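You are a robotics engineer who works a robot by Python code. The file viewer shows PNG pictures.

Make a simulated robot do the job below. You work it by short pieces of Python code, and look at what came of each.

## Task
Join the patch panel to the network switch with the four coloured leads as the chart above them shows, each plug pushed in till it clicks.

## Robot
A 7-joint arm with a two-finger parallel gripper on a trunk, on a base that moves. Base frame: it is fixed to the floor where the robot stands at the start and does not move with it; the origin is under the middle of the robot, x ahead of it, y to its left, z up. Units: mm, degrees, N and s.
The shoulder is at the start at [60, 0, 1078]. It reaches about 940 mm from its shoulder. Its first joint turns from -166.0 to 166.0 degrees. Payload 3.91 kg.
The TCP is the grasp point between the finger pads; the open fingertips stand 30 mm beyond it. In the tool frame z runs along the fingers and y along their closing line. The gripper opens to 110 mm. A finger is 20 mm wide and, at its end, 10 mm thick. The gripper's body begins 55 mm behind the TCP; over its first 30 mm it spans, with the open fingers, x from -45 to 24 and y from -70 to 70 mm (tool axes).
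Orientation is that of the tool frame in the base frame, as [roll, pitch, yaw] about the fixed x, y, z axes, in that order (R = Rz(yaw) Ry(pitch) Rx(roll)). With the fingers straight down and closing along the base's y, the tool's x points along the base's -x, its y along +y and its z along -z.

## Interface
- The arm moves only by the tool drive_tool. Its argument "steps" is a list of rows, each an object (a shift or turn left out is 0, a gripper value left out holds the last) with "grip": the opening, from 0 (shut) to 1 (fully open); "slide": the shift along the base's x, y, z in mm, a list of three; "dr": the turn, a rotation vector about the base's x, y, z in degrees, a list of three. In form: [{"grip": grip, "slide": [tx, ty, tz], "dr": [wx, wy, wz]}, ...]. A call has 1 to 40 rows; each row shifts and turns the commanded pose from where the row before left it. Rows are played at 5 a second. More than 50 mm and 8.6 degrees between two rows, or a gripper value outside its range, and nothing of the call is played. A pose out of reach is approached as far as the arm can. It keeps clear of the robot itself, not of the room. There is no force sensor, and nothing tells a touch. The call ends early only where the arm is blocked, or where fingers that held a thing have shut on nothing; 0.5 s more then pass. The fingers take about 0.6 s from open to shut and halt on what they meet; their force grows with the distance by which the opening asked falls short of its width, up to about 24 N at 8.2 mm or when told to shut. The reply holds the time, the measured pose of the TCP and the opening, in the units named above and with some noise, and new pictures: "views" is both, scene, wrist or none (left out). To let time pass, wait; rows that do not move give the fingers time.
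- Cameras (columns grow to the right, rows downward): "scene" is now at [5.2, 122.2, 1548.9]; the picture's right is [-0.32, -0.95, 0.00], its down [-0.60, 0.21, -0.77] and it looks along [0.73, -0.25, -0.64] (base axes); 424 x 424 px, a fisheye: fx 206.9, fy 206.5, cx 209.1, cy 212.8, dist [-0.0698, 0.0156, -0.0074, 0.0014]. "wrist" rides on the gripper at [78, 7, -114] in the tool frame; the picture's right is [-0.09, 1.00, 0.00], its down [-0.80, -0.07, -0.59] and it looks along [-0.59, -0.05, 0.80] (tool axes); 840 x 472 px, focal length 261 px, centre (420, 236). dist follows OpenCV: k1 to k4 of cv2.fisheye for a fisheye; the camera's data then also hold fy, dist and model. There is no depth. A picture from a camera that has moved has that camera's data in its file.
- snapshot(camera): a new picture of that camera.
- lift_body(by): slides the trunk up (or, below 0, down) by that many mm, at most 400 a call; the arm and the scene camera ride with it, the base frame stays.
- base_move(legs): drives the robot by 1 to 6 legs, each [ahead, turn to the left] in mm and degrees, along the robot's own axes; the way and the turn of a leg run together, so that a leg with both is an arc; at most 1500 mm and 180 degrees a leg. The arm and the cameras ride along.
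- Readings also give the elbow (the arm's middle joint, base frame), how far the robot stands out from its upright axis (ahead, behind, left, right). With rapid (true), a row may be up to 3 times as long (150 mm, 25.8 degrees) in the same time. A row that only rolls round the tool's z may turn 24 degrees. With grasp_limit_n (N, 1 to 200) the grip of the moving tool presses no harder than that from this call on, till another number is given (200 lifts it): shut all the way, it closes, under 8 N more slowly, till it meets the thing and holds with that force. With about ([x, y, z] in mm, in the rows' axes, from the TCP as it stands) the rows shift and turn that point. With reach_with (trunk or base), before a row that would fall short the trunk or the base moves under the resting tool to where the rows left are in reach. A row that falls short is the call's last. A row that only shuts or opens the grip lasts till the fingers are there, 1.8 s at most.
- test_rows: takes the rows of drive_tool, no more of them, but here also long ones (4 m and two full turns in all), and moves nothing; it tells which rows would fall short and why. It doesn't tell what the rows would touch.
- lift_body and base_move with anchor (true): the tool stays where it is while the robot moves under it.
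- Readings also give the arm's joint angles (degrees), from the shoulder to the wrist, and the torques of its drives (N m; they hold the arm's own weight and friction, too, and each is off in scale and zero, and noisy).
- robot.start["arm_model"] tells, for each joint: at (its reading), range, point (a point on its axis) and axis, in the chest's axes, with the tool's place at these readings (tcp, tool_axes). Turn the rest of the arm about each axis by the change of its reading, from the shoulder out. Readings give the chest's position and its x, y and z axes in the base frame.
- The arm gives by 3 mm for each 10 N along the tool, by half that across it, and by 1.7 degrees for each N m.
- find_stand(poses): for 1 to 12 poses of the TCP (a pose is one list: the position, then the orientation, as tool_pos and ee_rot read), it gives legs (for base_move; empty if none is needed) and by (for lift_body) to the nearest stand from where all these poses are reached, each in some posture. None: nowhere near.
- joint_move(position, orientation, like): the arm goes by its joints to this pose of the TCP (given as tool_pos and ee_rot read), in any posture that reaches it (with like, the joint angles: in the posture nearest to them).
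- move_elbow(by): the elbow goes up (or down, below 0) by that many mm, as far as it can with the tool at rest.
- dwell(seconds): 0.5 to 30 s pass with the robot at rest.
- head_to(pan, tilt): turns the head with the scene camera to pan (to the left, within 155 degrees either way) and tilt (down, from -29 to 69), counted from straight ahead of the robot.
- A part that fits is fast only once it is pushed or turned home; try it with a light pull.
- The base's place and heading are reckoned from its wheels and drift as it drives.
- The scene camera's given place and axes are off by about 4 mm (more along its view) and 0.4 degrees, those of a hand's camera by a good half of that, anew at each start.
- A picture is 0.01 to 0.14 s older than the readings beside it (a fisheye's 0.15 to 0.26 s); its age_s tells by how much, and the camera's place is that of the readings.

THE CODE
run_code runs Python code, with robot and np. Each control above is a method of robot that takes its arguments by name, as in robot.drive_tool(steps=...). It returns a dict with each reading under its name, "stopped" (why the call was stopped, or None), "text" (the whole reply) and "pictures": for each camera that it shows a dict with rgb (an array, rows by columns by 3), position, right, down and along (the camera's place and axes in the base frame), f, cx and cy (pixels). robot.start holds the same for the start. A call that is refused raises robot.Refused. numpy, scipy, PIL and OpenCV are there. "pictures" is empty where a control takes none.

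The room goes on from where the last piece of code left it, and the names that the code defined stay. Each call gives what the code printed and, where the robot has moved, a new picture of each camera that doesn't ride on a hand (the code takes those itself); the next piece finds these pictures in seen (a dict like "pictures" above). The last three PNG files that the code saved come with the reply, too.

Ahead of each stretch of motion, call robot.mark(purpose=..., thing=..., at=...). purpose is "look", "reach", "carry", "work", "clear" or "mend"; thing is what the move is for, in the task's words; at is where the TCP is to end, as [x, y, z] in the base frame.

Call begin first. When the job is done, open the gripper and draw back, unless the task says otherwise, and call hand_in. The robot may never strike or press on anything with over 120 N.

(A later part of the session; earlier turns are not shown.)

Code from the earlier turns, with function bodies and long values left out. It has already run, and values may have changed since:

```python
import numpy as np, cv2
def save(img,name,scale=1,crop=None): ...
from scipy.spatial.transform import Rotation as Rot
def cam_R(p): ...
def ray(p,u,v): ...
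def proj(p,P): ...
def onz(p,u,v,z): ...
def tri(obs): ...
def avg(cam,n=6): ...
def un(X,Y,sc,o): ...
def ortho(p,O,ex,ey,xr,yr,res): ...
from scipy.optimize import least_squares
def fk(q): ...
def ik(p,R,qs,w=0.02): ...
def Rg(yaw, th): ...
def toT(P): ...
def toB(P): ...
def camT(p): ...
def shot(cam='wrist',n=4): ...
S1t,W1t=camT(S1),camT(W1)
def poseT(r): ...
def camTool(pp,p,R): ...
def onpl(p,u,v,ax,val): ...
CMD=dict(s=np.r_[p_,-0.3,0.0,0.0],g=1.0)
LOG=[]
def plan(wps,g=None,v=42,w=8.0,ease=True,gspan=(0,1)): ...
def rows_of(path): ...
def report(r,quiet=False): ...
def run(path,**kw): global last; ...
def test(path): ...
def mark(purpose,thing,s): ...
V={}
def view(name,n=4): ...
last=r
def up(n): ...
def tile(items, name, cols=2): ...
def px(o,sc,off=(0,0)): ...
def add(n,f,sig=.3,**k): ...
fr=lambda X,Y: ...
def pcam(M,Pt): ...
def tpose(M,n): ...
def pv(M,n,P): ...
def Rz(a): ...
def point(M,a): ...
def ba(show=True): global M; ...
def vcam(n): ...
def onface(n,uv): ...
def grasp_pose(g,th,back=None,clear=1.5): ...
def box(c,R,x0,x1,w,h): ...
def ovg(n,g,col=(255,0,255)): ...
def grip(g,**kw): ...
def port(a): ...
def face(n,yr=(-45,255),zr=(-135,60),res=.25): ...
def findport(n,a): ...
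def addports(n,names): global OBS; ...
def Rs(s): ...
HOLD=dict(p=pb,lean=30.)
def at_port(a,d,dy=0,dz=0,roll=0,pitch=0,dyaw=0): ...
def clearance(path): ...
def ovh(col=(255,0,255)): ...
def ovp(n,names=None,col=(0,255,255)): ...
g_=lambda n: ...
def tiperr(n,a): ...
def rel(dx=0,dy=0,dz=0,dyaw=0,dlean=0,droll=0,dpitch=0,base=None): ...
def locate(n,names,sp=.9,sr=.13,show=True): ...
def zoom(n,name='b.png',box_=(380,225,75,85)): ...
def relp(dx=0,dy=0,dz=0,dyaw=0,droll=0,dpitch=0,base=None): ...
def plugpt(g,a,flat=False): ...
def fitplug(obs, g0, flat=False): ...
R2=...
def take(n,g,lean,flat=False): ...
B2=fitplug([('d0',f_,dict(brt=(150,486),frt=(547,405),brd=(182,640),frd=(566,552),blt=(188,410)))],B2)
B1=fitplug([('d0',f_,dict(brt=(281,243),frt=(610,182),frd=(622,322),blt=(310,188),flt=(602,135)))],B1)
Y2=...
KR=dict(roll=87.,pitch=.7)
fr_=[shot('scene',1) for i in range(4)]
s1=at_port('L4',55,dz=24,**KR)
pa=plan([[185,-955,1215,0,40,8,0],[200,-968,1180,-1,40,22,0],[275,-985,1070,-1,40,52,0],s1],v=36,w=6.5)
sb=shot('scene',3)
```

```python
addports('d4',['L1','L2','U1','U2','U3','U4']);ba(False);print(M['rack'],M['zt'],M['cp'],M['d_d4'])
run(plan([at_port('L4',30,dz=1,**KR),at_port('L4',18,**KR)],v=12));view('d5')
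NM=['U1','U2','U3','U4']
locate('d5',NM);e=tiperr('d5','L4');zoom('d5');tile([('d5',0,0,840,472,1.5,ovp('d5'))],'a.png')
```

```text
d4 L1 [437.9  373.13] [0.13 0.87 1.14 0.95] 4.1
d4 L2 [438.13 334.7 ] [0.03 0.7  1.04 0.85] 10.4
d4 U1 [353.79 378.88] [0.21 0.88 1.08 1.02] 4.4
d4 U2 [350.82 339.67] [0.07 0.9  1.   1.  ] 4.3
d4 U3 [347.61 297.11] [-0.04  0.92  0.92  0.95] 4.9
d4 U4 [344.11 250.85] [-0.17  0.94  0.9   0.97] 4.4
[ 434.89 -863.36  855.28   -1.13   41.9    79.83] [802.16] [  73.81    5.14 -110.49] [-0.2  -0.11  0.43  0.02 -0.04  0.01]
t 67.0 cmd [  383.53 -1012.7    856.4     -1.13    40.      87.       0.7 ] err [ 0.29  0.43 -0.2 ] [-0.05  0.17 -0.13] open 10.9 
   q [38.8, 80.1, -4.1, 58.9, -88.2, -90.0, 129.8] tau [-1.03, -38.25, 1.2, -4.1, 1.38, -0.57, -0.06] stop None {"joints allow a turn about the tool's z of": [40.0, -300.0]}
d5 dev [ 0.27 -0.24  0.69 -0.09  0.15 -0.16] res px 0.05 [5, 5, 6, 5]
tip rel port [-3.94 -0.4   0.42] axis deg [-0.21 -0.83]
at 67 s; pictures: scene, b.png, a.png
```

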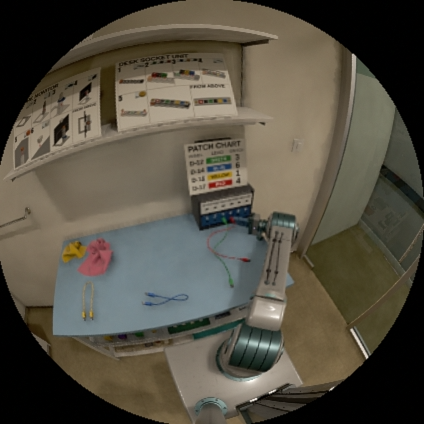

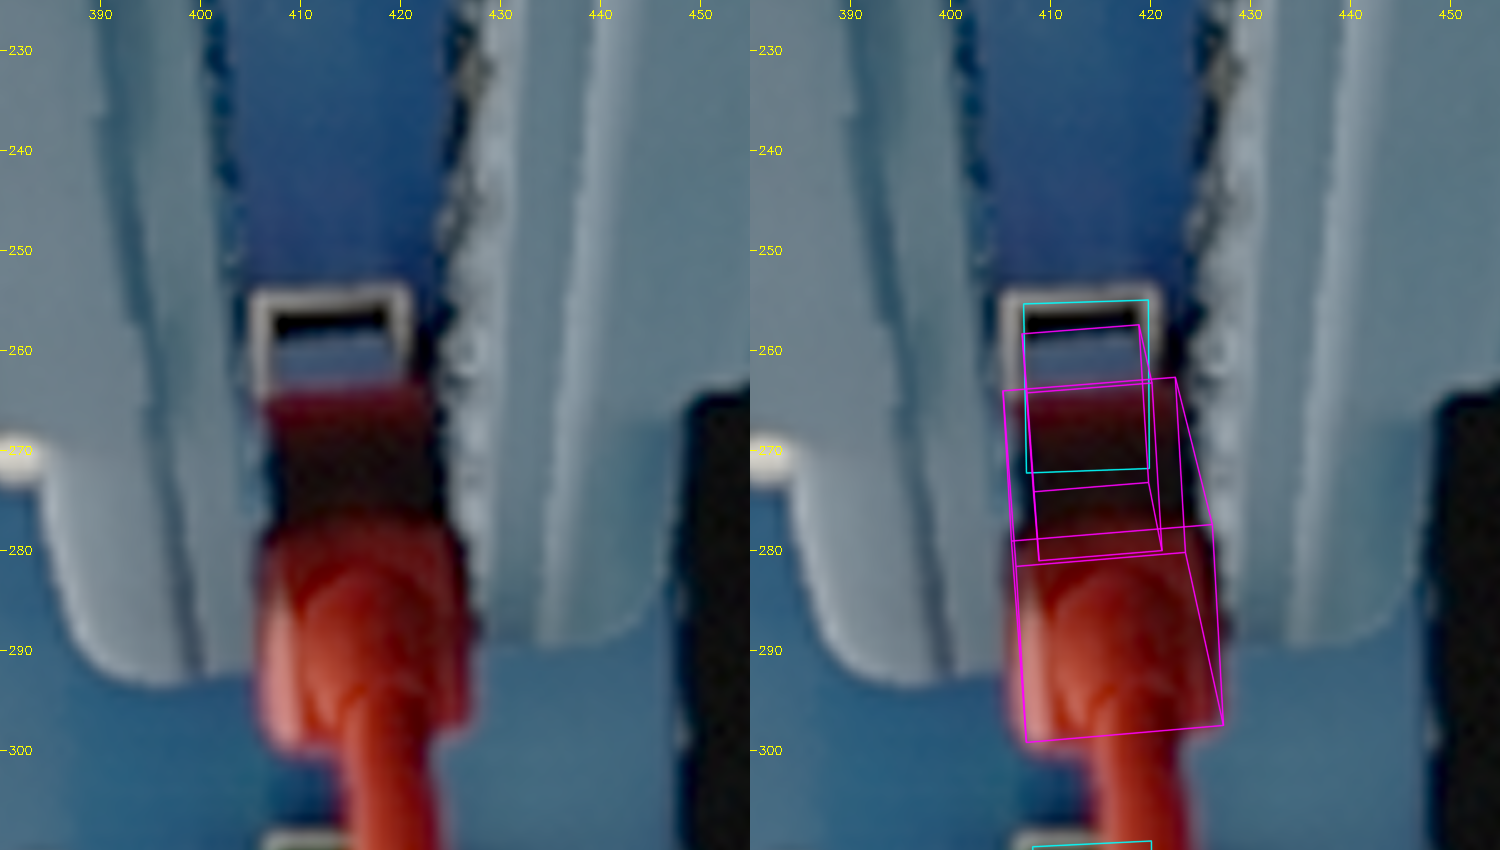

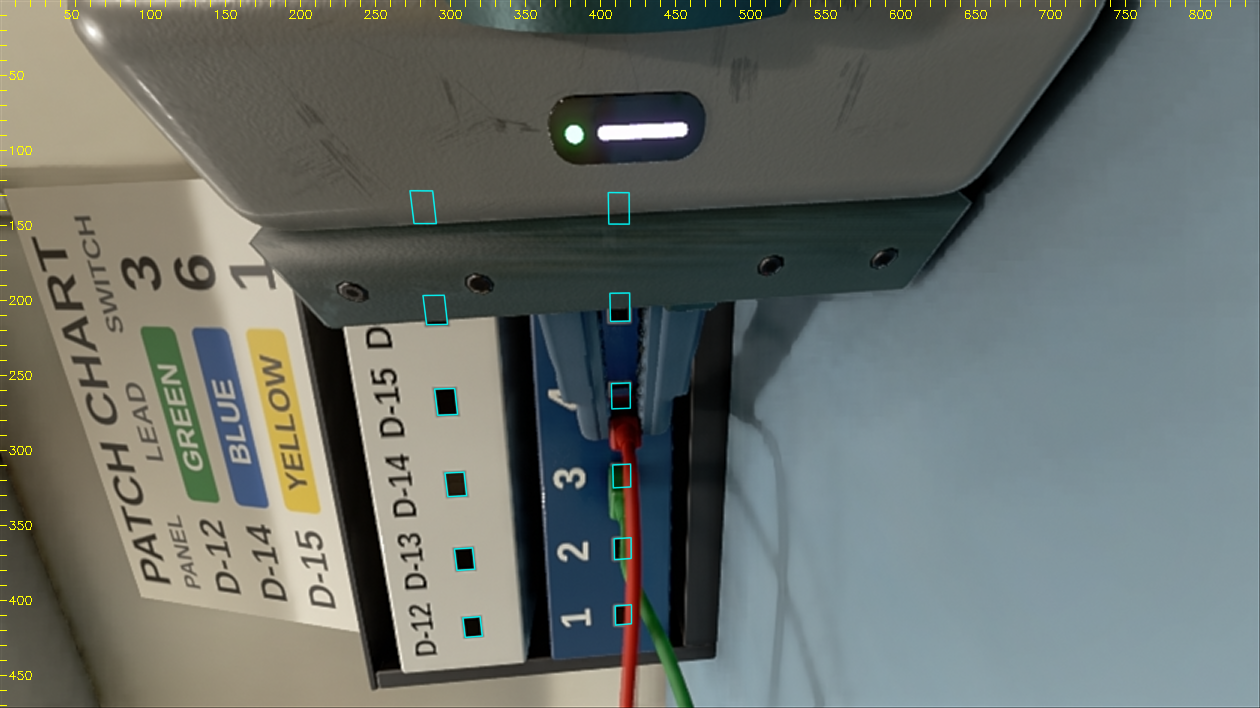

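```python
mark('work','red plug into switch port 4',relp(17.5))
run(plan([relp(9,0,-.1)],v=3));view('d6')
locate('d6',NM);e=tiperr('d6','L4');zoom('d6')
```

```text
t 68.7 cmd [  392.53 -1012.87   856.3     -1.13    40.      87.       0.7 ] err [-1.65 -0.61  0.4 ] [ 0.02  0.1  -0.03] open 10.9 
   q [38.6, 81.3, -4.0, 56.1, -88.0, -89.8, 131.4] tau [-2.55, -38.94, 1.59, -4.15, 1.99, -0.05, 0.0] stop None {"joints allow a turn about the tool's z of": [40.0, -300.0]}
d6 dev [-1.59 -1.5   0.62 -0.01  0.09 -0.04] res px 0.05 [5, 5, 6, 6]
tip rel port [ 3.18 -1.61  0.33] axis deg [-0.1  -0.78]
at 69 s; pictures: scene, b.png
```

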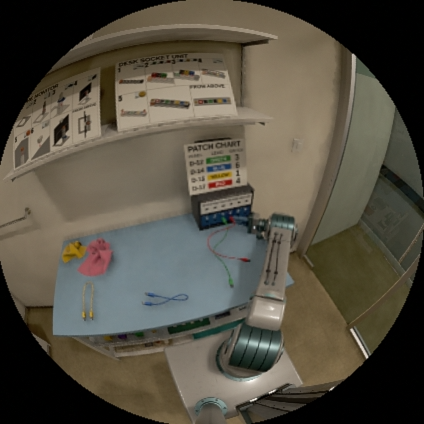

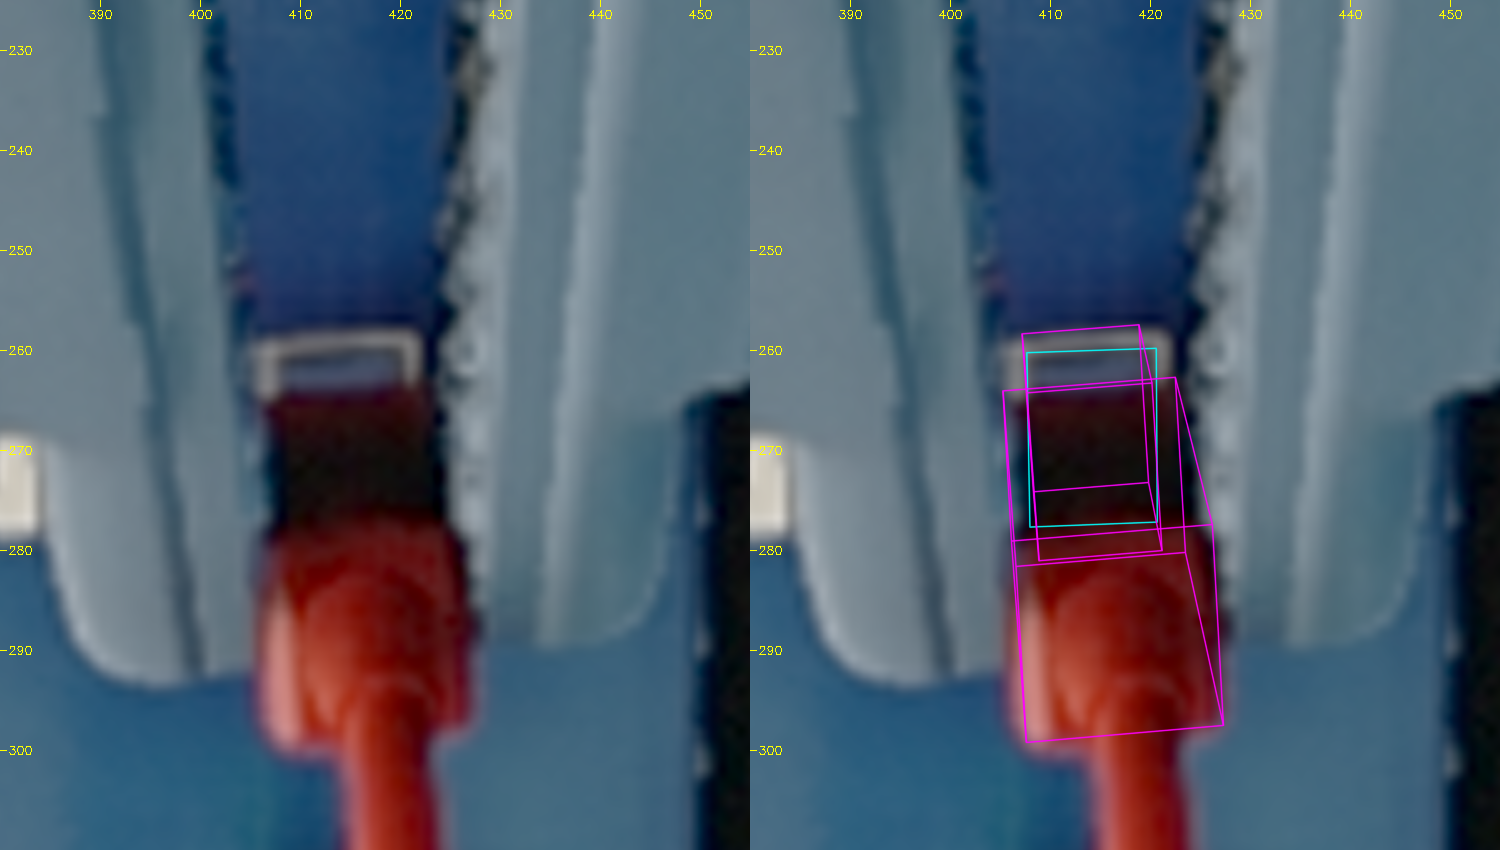

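```python
def force(n,n0):
    # force on the surroundings at the plug, from the change of the joint torques
    a=[b for s,b in LOG if np.allclose(s[:6],V[n]['cmd'][:6])][-1];b0=[b for s,b in LOG if np.allclose(s[:6],V[n0]['cmd'][:6])][-1]
    q=np.array(a['joint angles']);dt=np.array(a['joint torques'])-b0['joint torques']
    P=lambda q:(lambda p,R,e:p+R@HOLD['p'])(*fk(q))
    J=np.array([(P(q+np.eye(7)[i]*.01)-P(q))/np.radians(.01)/1000 for i in range(7)]);w=1/np.array([.6,.9,.4,.35,.12,.12,.08])
    F=np.linalg.lstsq(J*w[:,None],dt*w,rcond=None)[0];print('force N',F);return F
run(plan([relp(4,-.7,.1,droll=.4),relp(17,-.7,.1,droll=.4)],v=3.5));view('d7')
locate('d7',NM);e=tiperr('d7','L4');force('d7','d5');zoom('d7')
```

```text
t 70.3 cmd [  409.51 -1013.91   856.22    -1.13    40.      87.4      0.7 ] err [-10.64  -0.9    0.58] [0.26 0.09 1.59] open 11.0 
   q [38.4, 84.4, -3.8, 49.6, -88.5, -90.7, 135.3] tau [-6.18, -43.31, 3.2, -7.2, 6.17, 2.81, 0.02] stop None {"joints allow a turn about the tool's z of": [30.0, -310.0]}
d7 dev [-9.72 -1.78  0.59  0.27  0.1   1.51] res px 0.08 [5, 5, 6, 6]
tip rel port [11.38 -1.56  0.51] axis deg [ 1.45 -0.79]
force N [25.95 -4.22  1.83]
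at 70 s; pictures: scene, b.png
```

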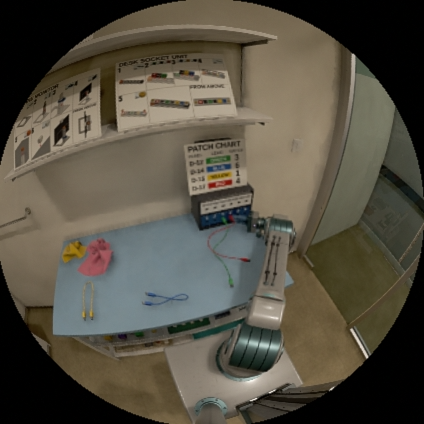

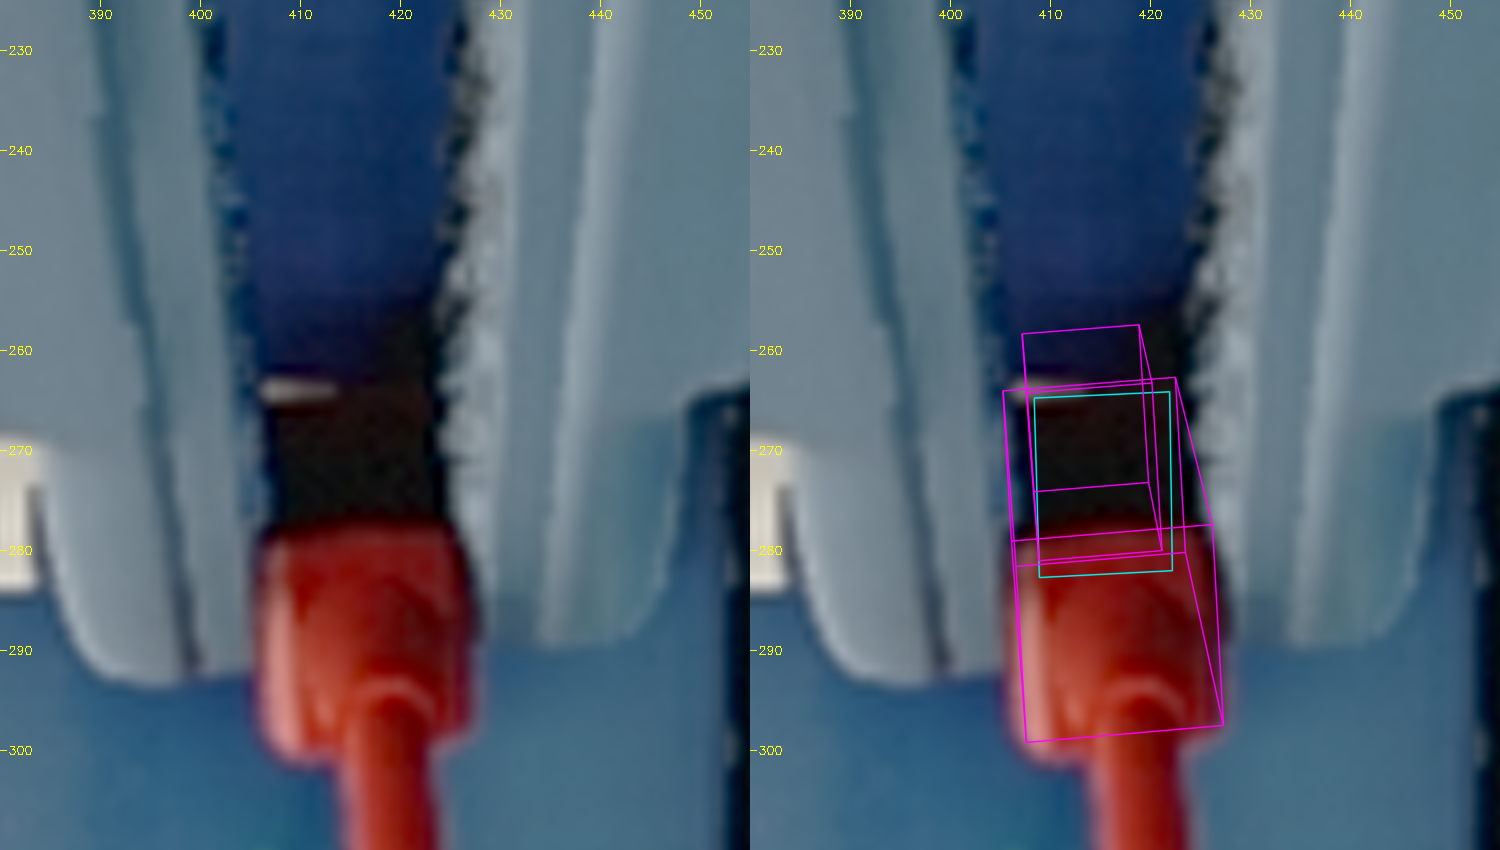

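```python
s_=relp(M['d_d7'][0]-4.8,-.6,.3)
mark('work','red plug: light pull to check the latch',s_)
run(plan([s_],v=6));view('d8')
locate('d8',NM);e=tiperr('d8','L4');force('d8','d5');zoom('d8')
sb=shot('scene',6);tile([(sb['rgb'],130,280,70,35,14)],'a.png')
```

```text
t 71.6 cmd [  394.99 -1014.23   856.52    -1.13    40.      87.4      0.7 ] err [ 2.95  0.96 -0.02] [-0.02  0.06 -0.31] open 11.1 
   q [38.4, 82.0, -3.8, 54.5, -87.5, -89.4, 132.5] tau [1.06, -38.39, 0.5, -4.04, 0.48, -1.87, 0.02] stop None {"joints allow a turn about the tool's z of": [40.0, -300.0]}
d8 dev [ 3.78 -0.27  0.35 -0.02  0.07 -0.38] res px 0.04 [6, 5, 6, 6]
tip rel port [11.16 -1.84  0.47] axis deg [-0.44 -0.76]
force N [-7.99  0.14  2.06]
at 72 s; pictures: scene, b.png, a.png
```

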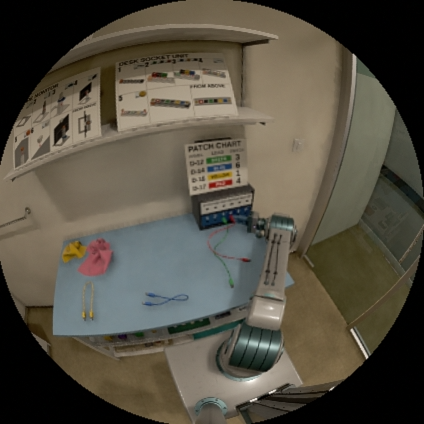

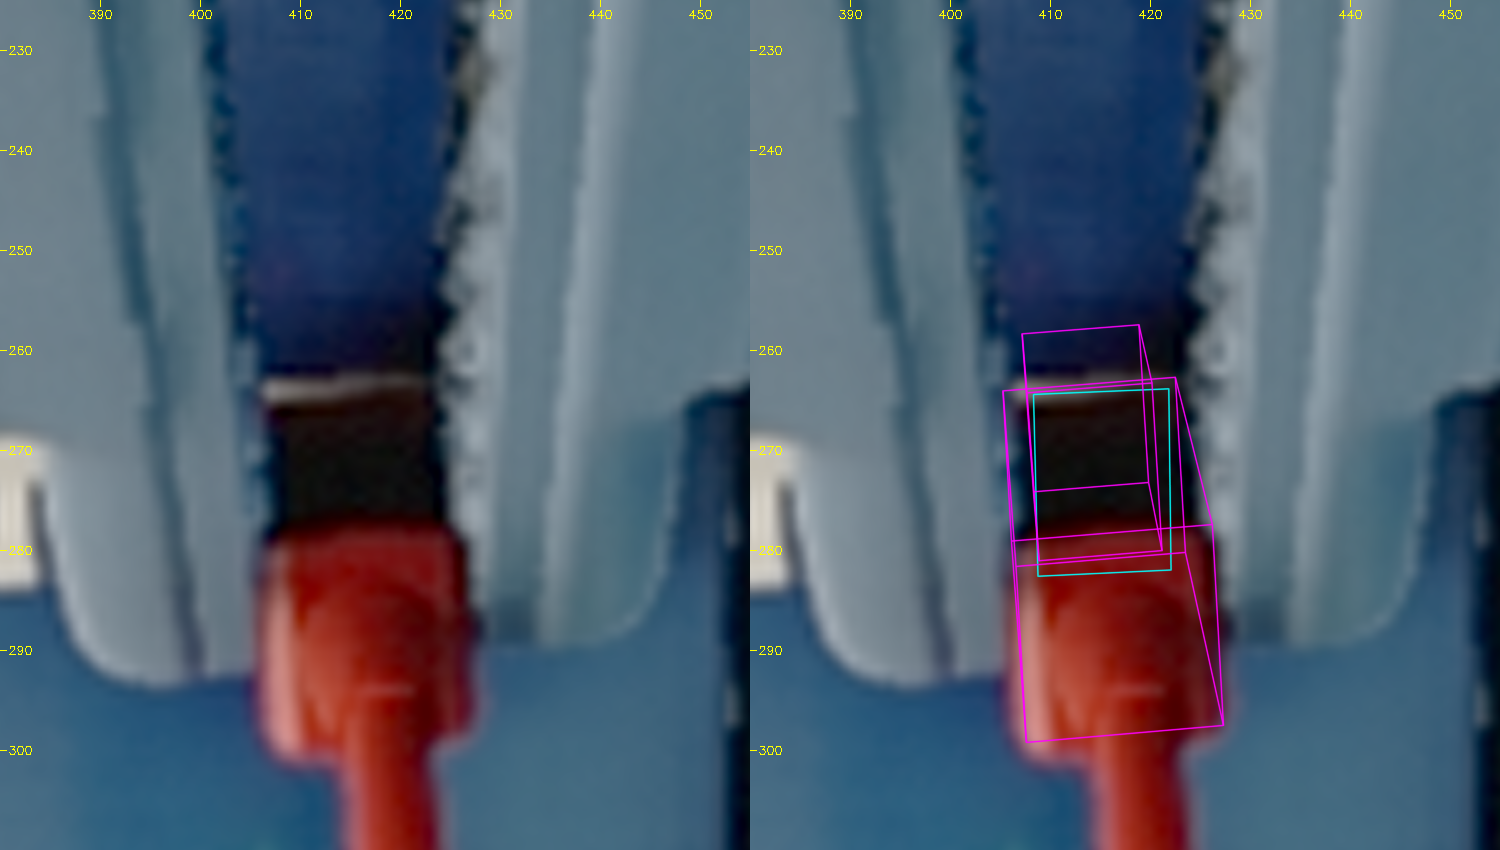

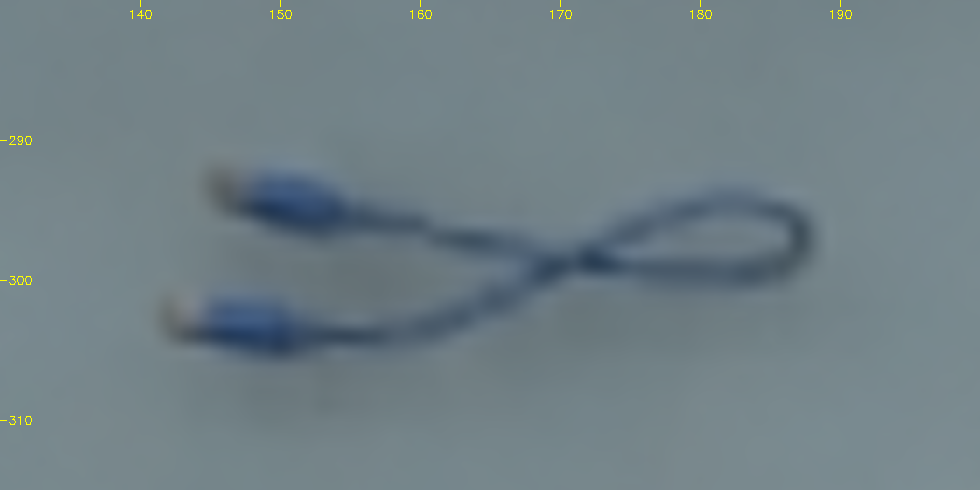

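```python
# correct the head camera with points known from the wrist fit
def center(g): return np.r_[g[:2],M['zt'][0]+7]-12.2*Rz(g[2])[:,0]
KP=[(center(M['g1']),un(943,255,6,(70,240))),(center(M['g2']),un(997,238,6,(70,240))),(center(B1),un(467,380,6,(70,240))),(center(B2),un(458,331,6,(70,240))),(center(R2),un(319,287,6,(70,240))),(center(Y2),un(127,442,6,(70,240)))]
f_=px((180,180),7);KP+=[(port('U%d'%(i+1)),f_(*a)) for i,a in enumerate([(187,201),(245,189),(302,177),(360,164),(413,153),(465,143)])]+[(point(M,'tc'),f_(797,712))]
def fixS(p,x=None):
    x=SX if x is None else x
    q=dict(p);Rr=Rot.from_rotvec(x[3:],degrees=True).as_matrix();q['position']=S1t['position']+x[:3]+[0,0,(p['position'][2]-S1t['position'][2]) if abs(p['position'][2]-S1t['position'][2])>3 else 0]
    for k in('right','down','along'): q[k]=Rr@S1t[k]
    return q
s_=least_squares(lambda x:np.r_[(proj(fixS(S1t,x),[a for a,b in KP])-np.array([b for a,b in KP])).ravel()/.3,x[:3]/6,x[3:]/.5],np.zeros(6));SX=s_.x;print(SX,np.abs(s_.fun[:-6]).max()*.3)
def headplug(sb,rear,tip):
    c=fixS(sb);a=onz(c,*rear,809);b=onz(c,*tip,809);d=(b-a)/np.linalg.norm(b-a);m=(a+b)/2+5.4*d
    g=np.r_[m[:2],np.degrees(np.arctan2(d[1],d[0]))];print('head plug',g,'len',round(np.linalg.norm(b-a),1));return g
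f_=px((130,280),14);B1=headplug(sb,f_(298,330),f_(162,316))
gp=np.r_[grasp_pose(B1,46),0];hover=gp.copy();hover[:3]+=[0,0,45]-6*Rz(B1[2])[:,0]
def leave(n,wps,g=28/110,out=28,**kw):
    d=M['d_'+n];s0=CMD['s'].copy();s0[0]+=d[0]-.2;s1=s0.copy();s1[:3]-=out*Rs(s0)[:,2]
    sv=CMD['s'].copy();CMD['s']=s0;CMD['g']=g
    pa=plan([s1]+wps,**kw);clearance(pa);CMD['s']=sv;CMD['g']=0;test(pa)
    return [(s0,0.),(s0,g)]+pa,s1
path,s1=leave('d8',[[340,-1035,915,0,40,72,0],[255,-830,1010,25,43,25,0],hover])
for th in(42,46,50):
    H0=dict(HOLD);HOLD.update(lean=th,p=Rg(0,th).T@[32,0,-24]);s=at_port('L6',-9,roll=88,pitch=.5);HOLD.update(H0)
    print(th,ik(s[:3]-[-293,-745.3,1078],Rs(s),np.array(last['joint angles'])))
```

```text
[ 4.24 -0.13 -2.12  0.48  0.32 -0.54] 0.785415794479178
head plug [ 107.96 -488.71   70.52] len 41.4
min clear bench(body,wrist,cam) face(body,wrist,cam) [  1.61   4.41  43.16  17.91 121.23 164.06]
21 every row is in reach
42 (array([ 44.51, 101.19,  -4.8 ,  11.95, -87.47, -91.04, 155.86]), np.float64(4.772960747484543))
46 (array([ 44.04,  93.56,  -3.93,  28.62, -86.38, -88.32, 146.83]), np.float64(0.020259745536936536))
50 (array([ 43.77,  88.68,  -3.39,  39.57, -84.14, -85.34, 140.62]), np.float64(0.006954968108540711))
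at 72 s; pictures: scene
```

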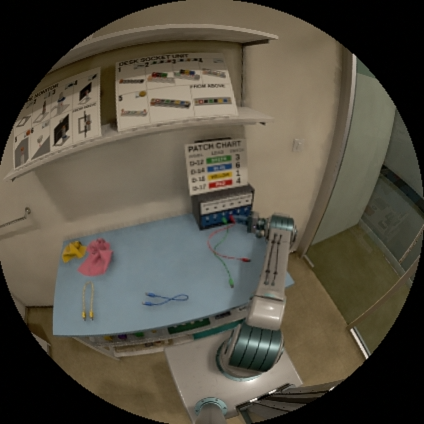

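```python
mark('clear','red plug in switch port 4',s1)
run(path[:7]);view('d9')
mark('reach','blue lead, first plug',gp)
run(path[7:]);view('e0');sb=shot('scene',4)
tile([('d9',0,130,840,342,1.5),('e0',0,130,840,342,1.5)],'a.png',1)
tile([('e0',350,290,150,110,9,ovg('e0',B1))],'b.png')
def ovin(n,a,col=(255,0,255)): return [(pv(M,n,l),col) for l in box(port(a),Rz(M['rack'][3]),-24.5,0,12.5,11)]
locate('d9',['U1','U2','U3','L1','L2'])
c=pv(M,'d9',(port('L3')+port('L4'))/2)[0].astype(int)
tile([(g_('d9'),c[0]-40,c[1]-40,90,90,9,ovin('d9','L3')+ovin('d9','L4')),(sb['rgb'],180,190,110,110,7)],'c.png')
```

```text
t 73.7 cmd [  320.92 -1021.44   941.39     2.3     40.21    61.95     0.  ] err [-0.33  1.36  1.81] [ 0.02 -0.04 -0.36] open 28.0 
   q [35.0, 57.6, -14.5, 82.4, -96.8, -84.2, 111.7] tau [-0.54, -34.26, -0.04, -3.84, 1.06, -0.65, -0.01] stop None {"joints allow a turn about the tool's z of": [60.0, -290.0]}
t 77.4 cmd [  95.28 -524.56  876.7    70.52   46.      0.      0.  ] err [1.04 0.7  1.  ] [0.02 0.07 0.15] open 28.0 
   q [-16.8, 34.6, 0.2, 144.3, -54.8, -45.1, 1.2] tau [-1.34, -21.79, 1.02, -1.01, 0.1, -0.53, -0.03] stop None {"joints allow a turn about the tool's z of": [330.0, -220.0]}
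d9 dev [-0.51 -0.03  1.74 -0.18 -0.04 -0.34] res px 3.95 [4, 4, 27, 4, 4]
at 77 s; pictures: scene, a.png, b.png, c.png
```

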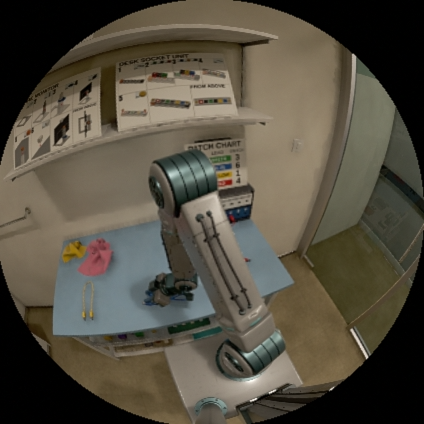

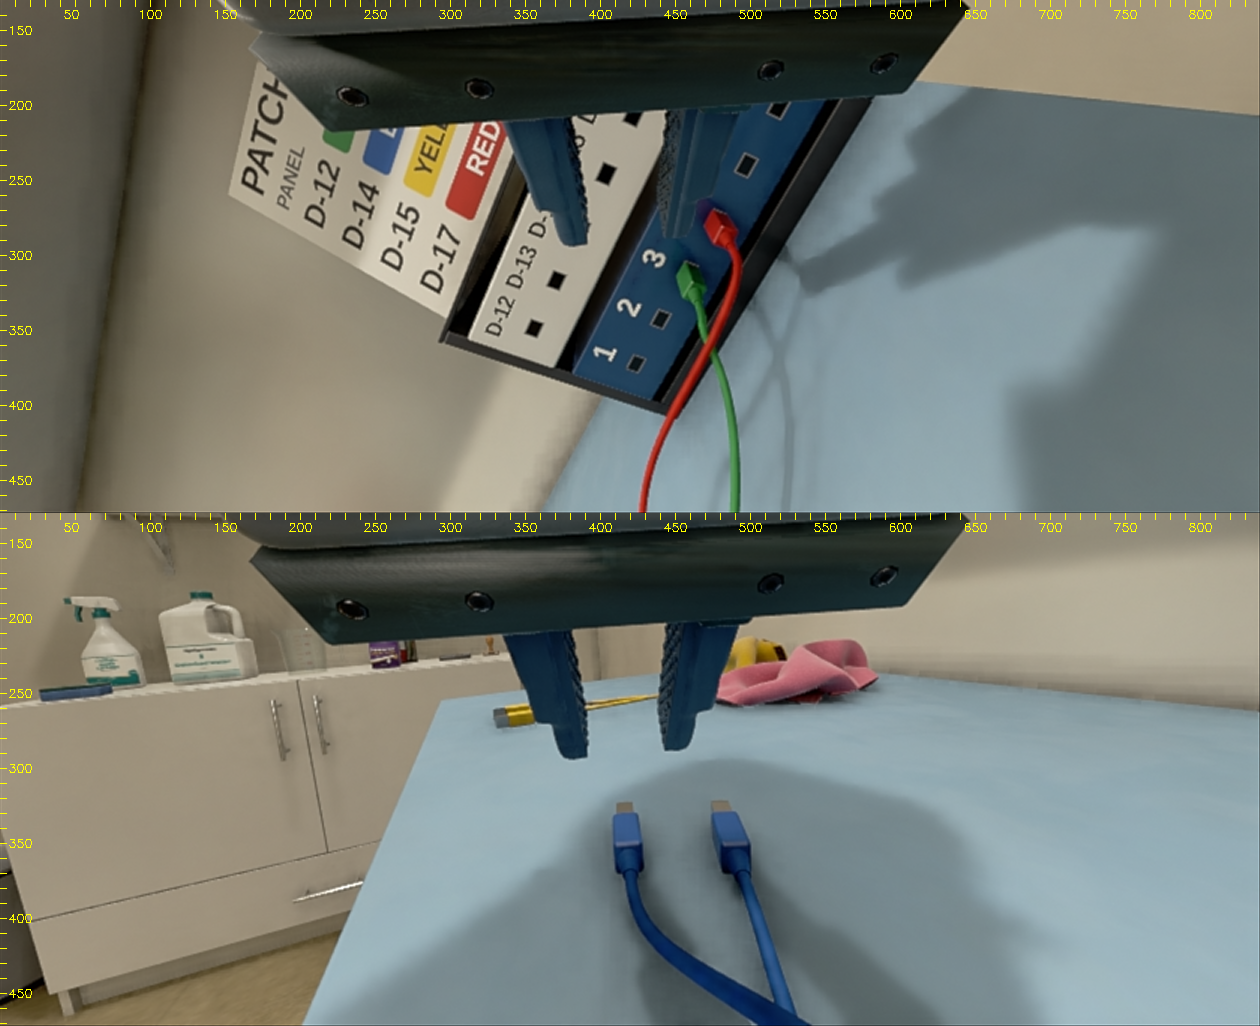

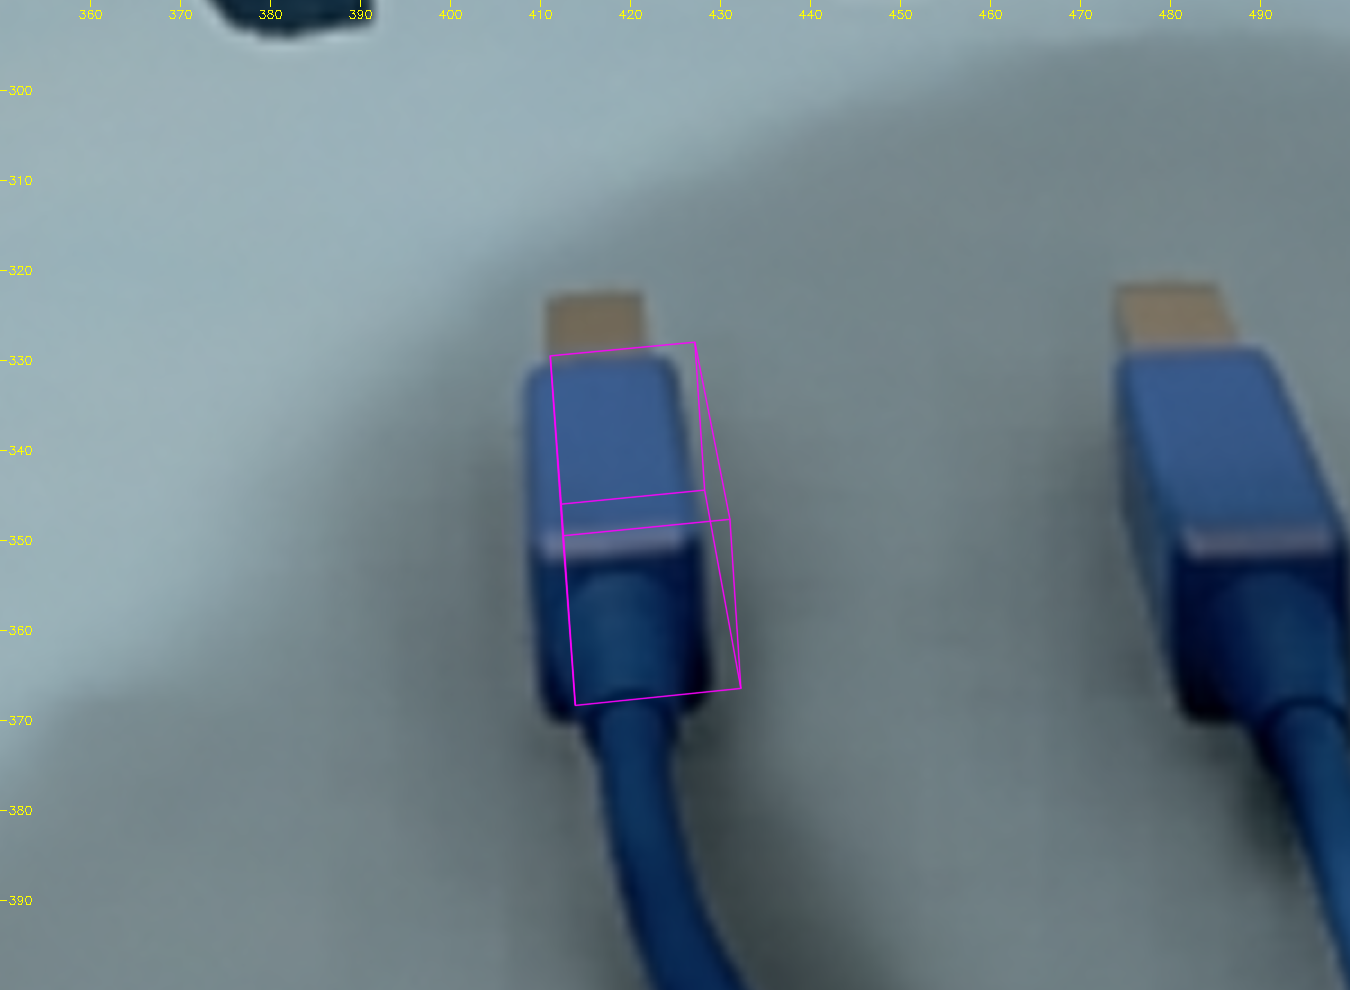

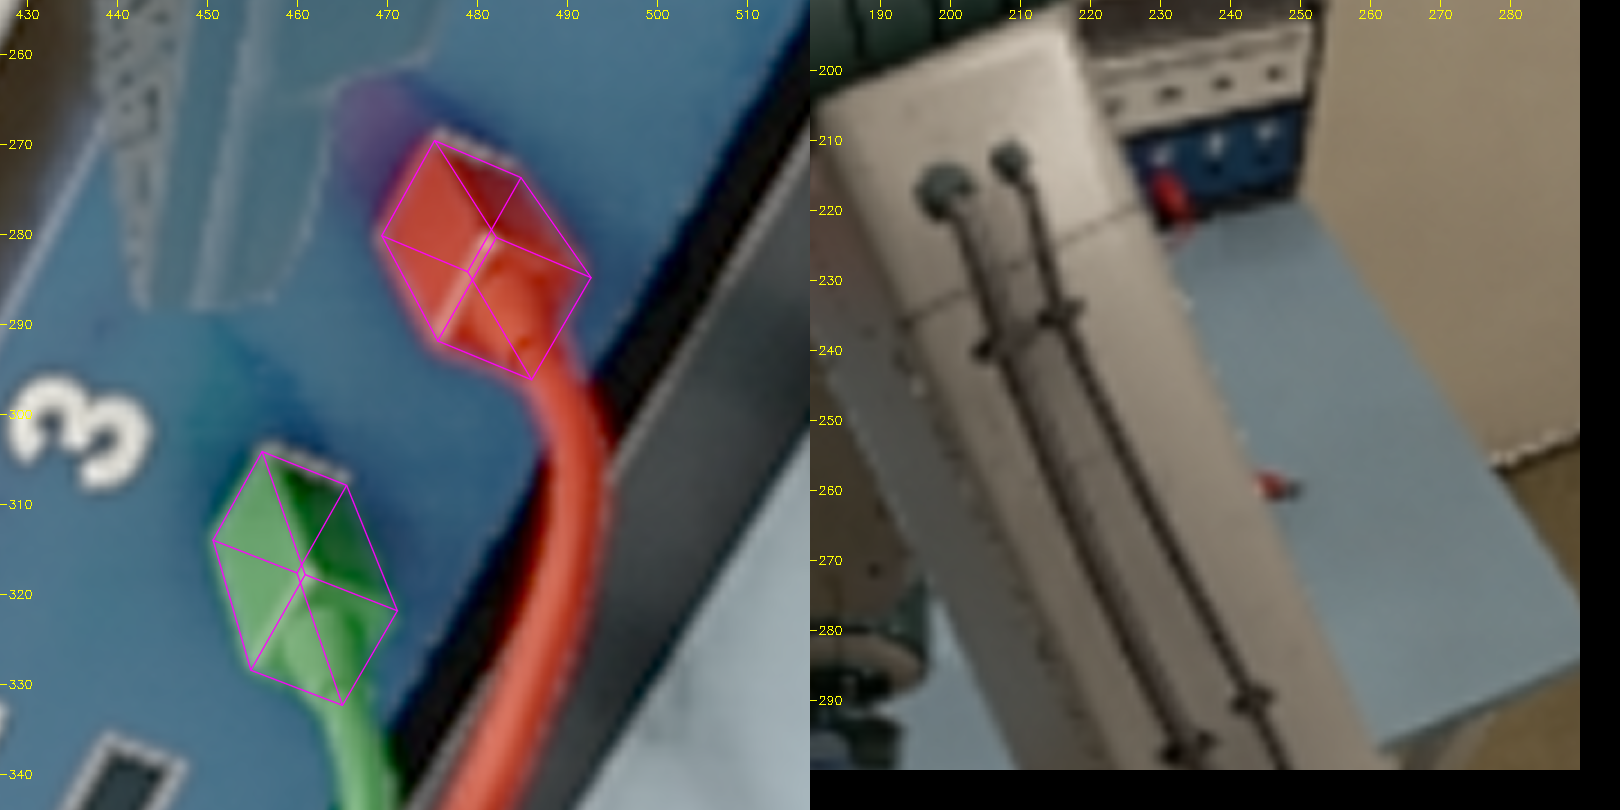

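```python
f_=px((350,290),9)
B1=fitplug([('e0',f_,dict(flt=(525,366),frt=(673,353),blt=(531,560),brt=(700,545),bld=(545,724),brd=(711,707),tip=(594,291)))],B1)
gp=np.r_[grasp_pose(B1,46,clear=1.0),0];print(gp)
mark('reach','blue lead, first plug',gp)
run(plan([gp+np.r_[[0,0,16]-1.5*Rz(B1[2])[:,0],0,0,0,0],gp],v=18));view('e1')
tile([('e1',380,235,75,85,10,ovg('e1',B1)),(g_('e1'),380,235,75,85,10)],'a.png');tile([('e1',0,0,840,472,1.5)],'b.png')
```

```text
plug [ 105.62 -489.89   69.8 ] flat False rms px 0.33
[  94.56 -519.95  831.2    69.8    46.      0.      0.  ]
t 78.7 cmd [  94.56 -519.95  831.2    69.8    46.      0.      0.  ] err [-0.46 -1.33 -0.1 ] [-0.14  0.2  -0.16] open 28.0 
   q [-18.3, 43.8, -0.4, 142.4, -47.9, -50.0, -6.0] tau [-1.23, -23.57, 0.73, -0.34, 0.06, -0.58, -0.01] stop None {"joints allow a turn about the tool's z of": [330.0, -230.0]}
at 79 s; pictures: scene, a.png, b.png
```

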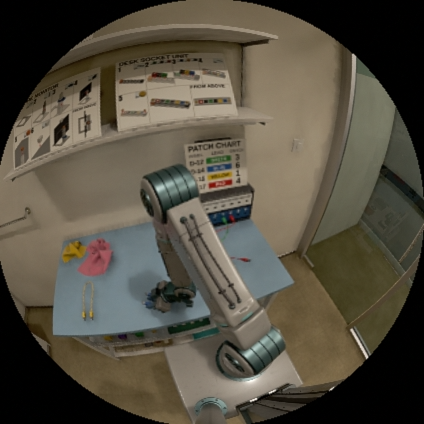

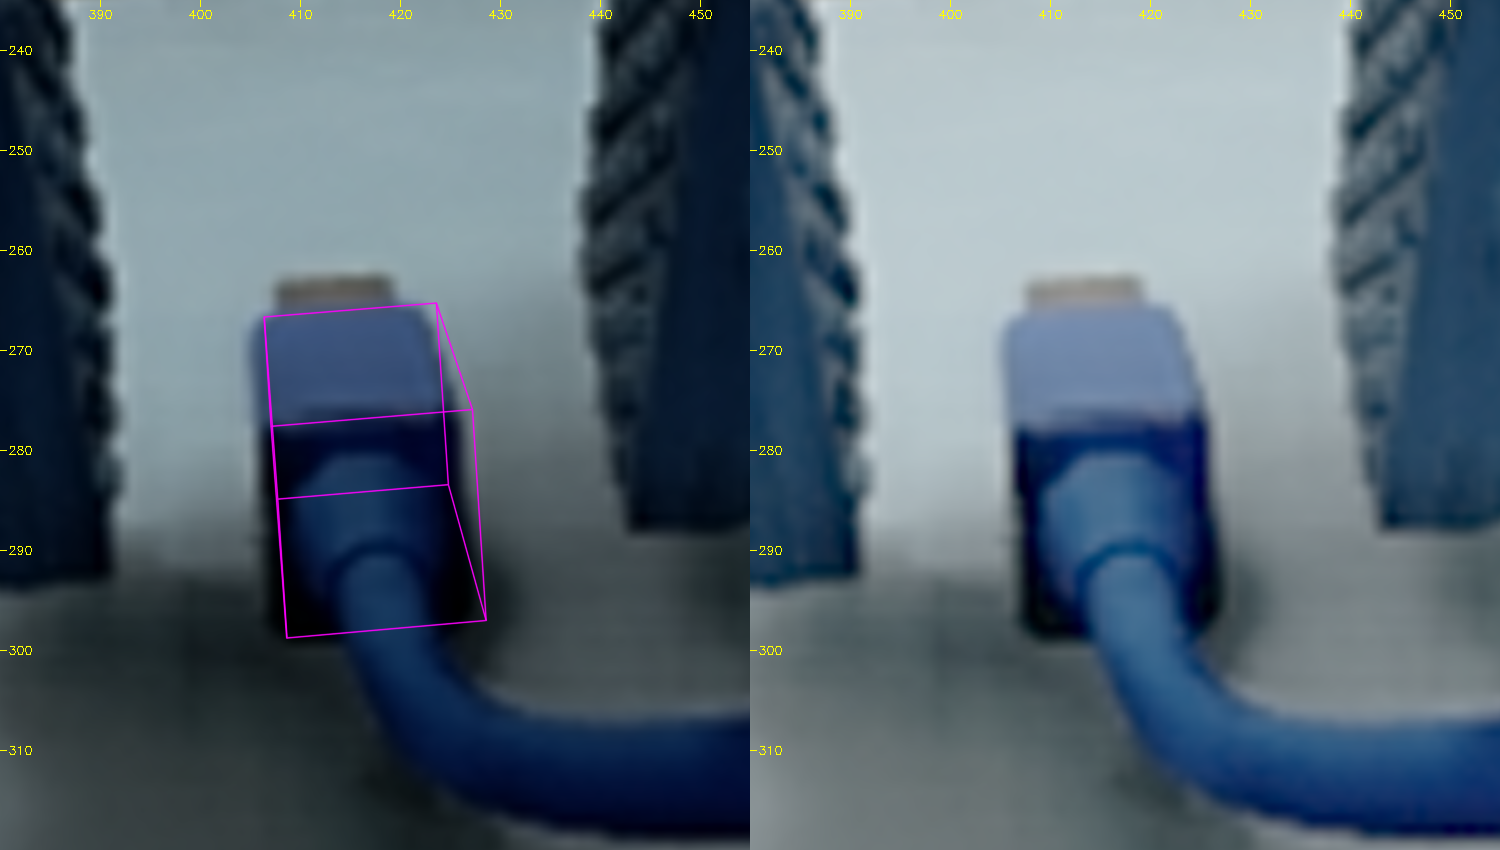

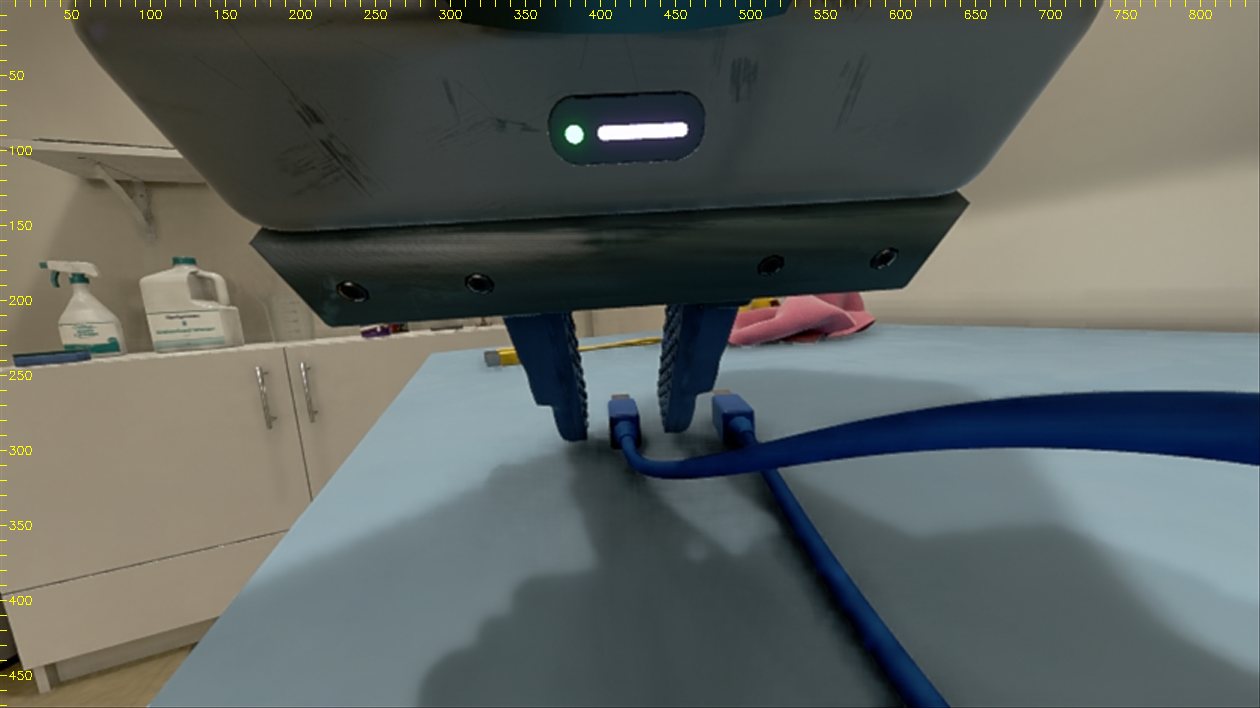

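```python
grip(0);view('e2');take('e1',B1,46)
KB=dict(roll=87.7,pitch=.6)
s1=at_port('L6',50,dz=18,**KB)
def ramp(n,k): 
    w=np.array([min(1,(i+.5)/k,(n-i-.5)/k) for i in range(n)]);return np.cumsum(w)/w.sum()
def blend(segs):
    # segs: (target, first row, rows, ramp rows); overlapping moves are added up
    N=max(a+n for t,a,n,k in segs);S=np.tile(CMD['s'],(N,1));prev=CMD['s']
    for t,a,n,k in segs:
        t=np.array(t,float);u=np.r_[np.zeros(a),ramp(n,k),np.ones(N-a-n)];S=S+u[:,None]*(t-prev);prev=t
    d=np.diff(np.r_[[CMD['s']],S],axis=0);P=[(s,CMD['g']) for s in S]
    print('rows',N,'max step',np.linalg.norm(d[:,:3],axis=1).max().round(1),max(np.linalg.norm(r['dr']) for r in rows_of(P)).round(1));return P
pa=blend([([160,-505,1268,35,46,0,0],0,13,3),([112,-1005,1268,0,46,20,0],10,18,6),([118,-1010,1190,-1,46,32,0],25,6,2),(s1,29,12,2)])
test(pa);clearance(pa);zoom('e2')
```

```text
t 79.3 cmd [  94.56 -519.95  831.2    69.8    46.      0.      0.  ] err [-0.46 -1.11 -0.2 ] [-0.14  0.2  -0.06] open 11.1 
   q [-18.3, 43.8, -0.4, 142.4, -47.8, -50.0, -6.1] tau [-0.78, -22.83, 0.9, -0.33, -0.07, -0.55, 0.0] stop None {"joints allow a turn about the tool's z of": [330.0, -230.0]}
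in hand [ 32.    -0.05 -23.05]
rows 41 max step 44.2 5.6
41 every row is in reach
min clear bench(body,wrist,cam) face(body,wrist,cam) [  8.28  20.74  38.69  57.59 177.72 208.19]
at 79 s; pictures: scene, b.png
```

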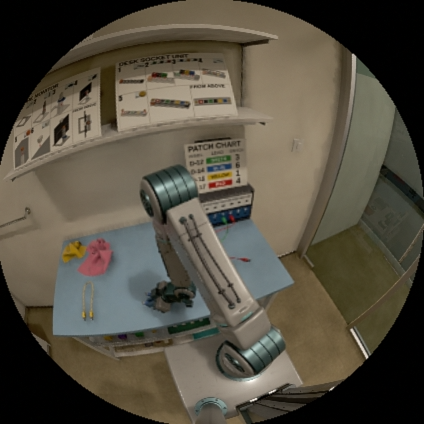

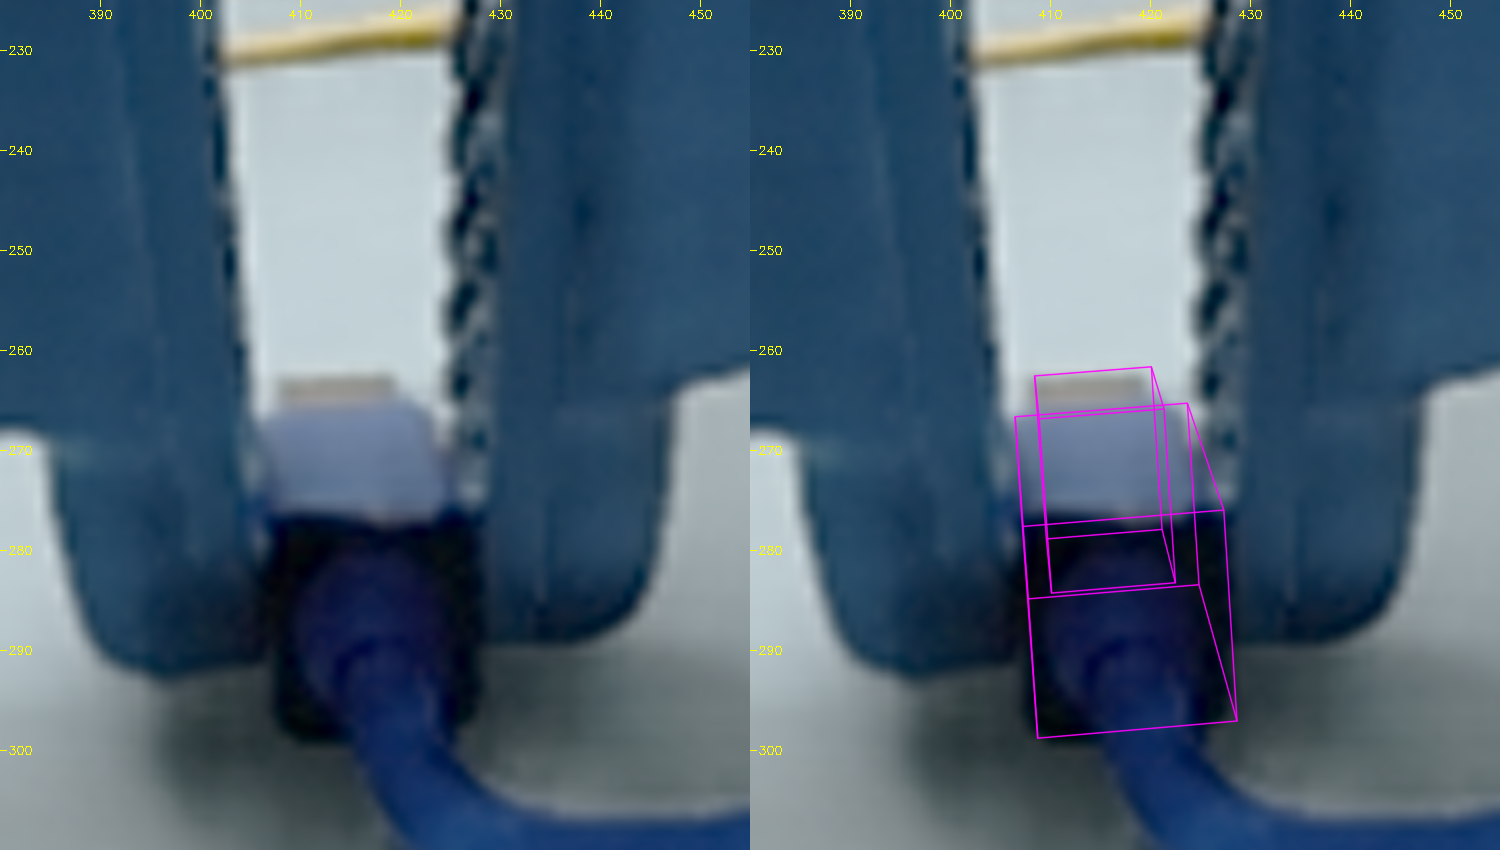

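```python
HOLD['p'][1]=.25
mid=s1.copy();mid[2]=1195;mid[5]=60
pa=blend([([160,-505,1268,35,46,0,0],0,13,3),([112,-1005,1268,0,46,20,0],10,17,6),([115,-1010,1195,-1,46,30,0],24,6,2),(mid,27,12,3),(s1,29,11,2.5)])
test(pa);clearance(pa)
mark('carry','blue lead to switch port 6',at_port('L6',15,**KB))
run(pa);view('e3');sb=shot('scene',3);print(toT(last['elbow']))
tile([(sb['rgb'],170,150,150,170,5)],'a.png');tile([('e3',0,0,840,472,2,ovp('e3'))],'b.png');zoom('e3','c.png')
```

```text
rows 40 max step 46.3 6.6
40 every row is in reach
min clear bench(body,wrist,cam) face(body,wrist,cam) [  8.28  20.74  38.69  57.59 177.7  208.18]
t 87.7 cmd [  348.34 -1094.21   874.64    -1.13    46.      87.7      0.6 ] err [-0.5   0.07  0.26] [-0.02  0.08  0.09] open 11.1 
   q [46.0, 79.9, -5.0, 56.2, -88.1, -92.2, 132.7] tau [-1.26, -38.91, 0.78, -4.02, 1.38, -0.54, -0.05] stop None {"joints allow a turn about the tool's z of": [40.0, -300.0]}
[   27.41 -1022.82  1106.1 ]
at 88 s; pictures: scene, a.png, b.png, c.png
```

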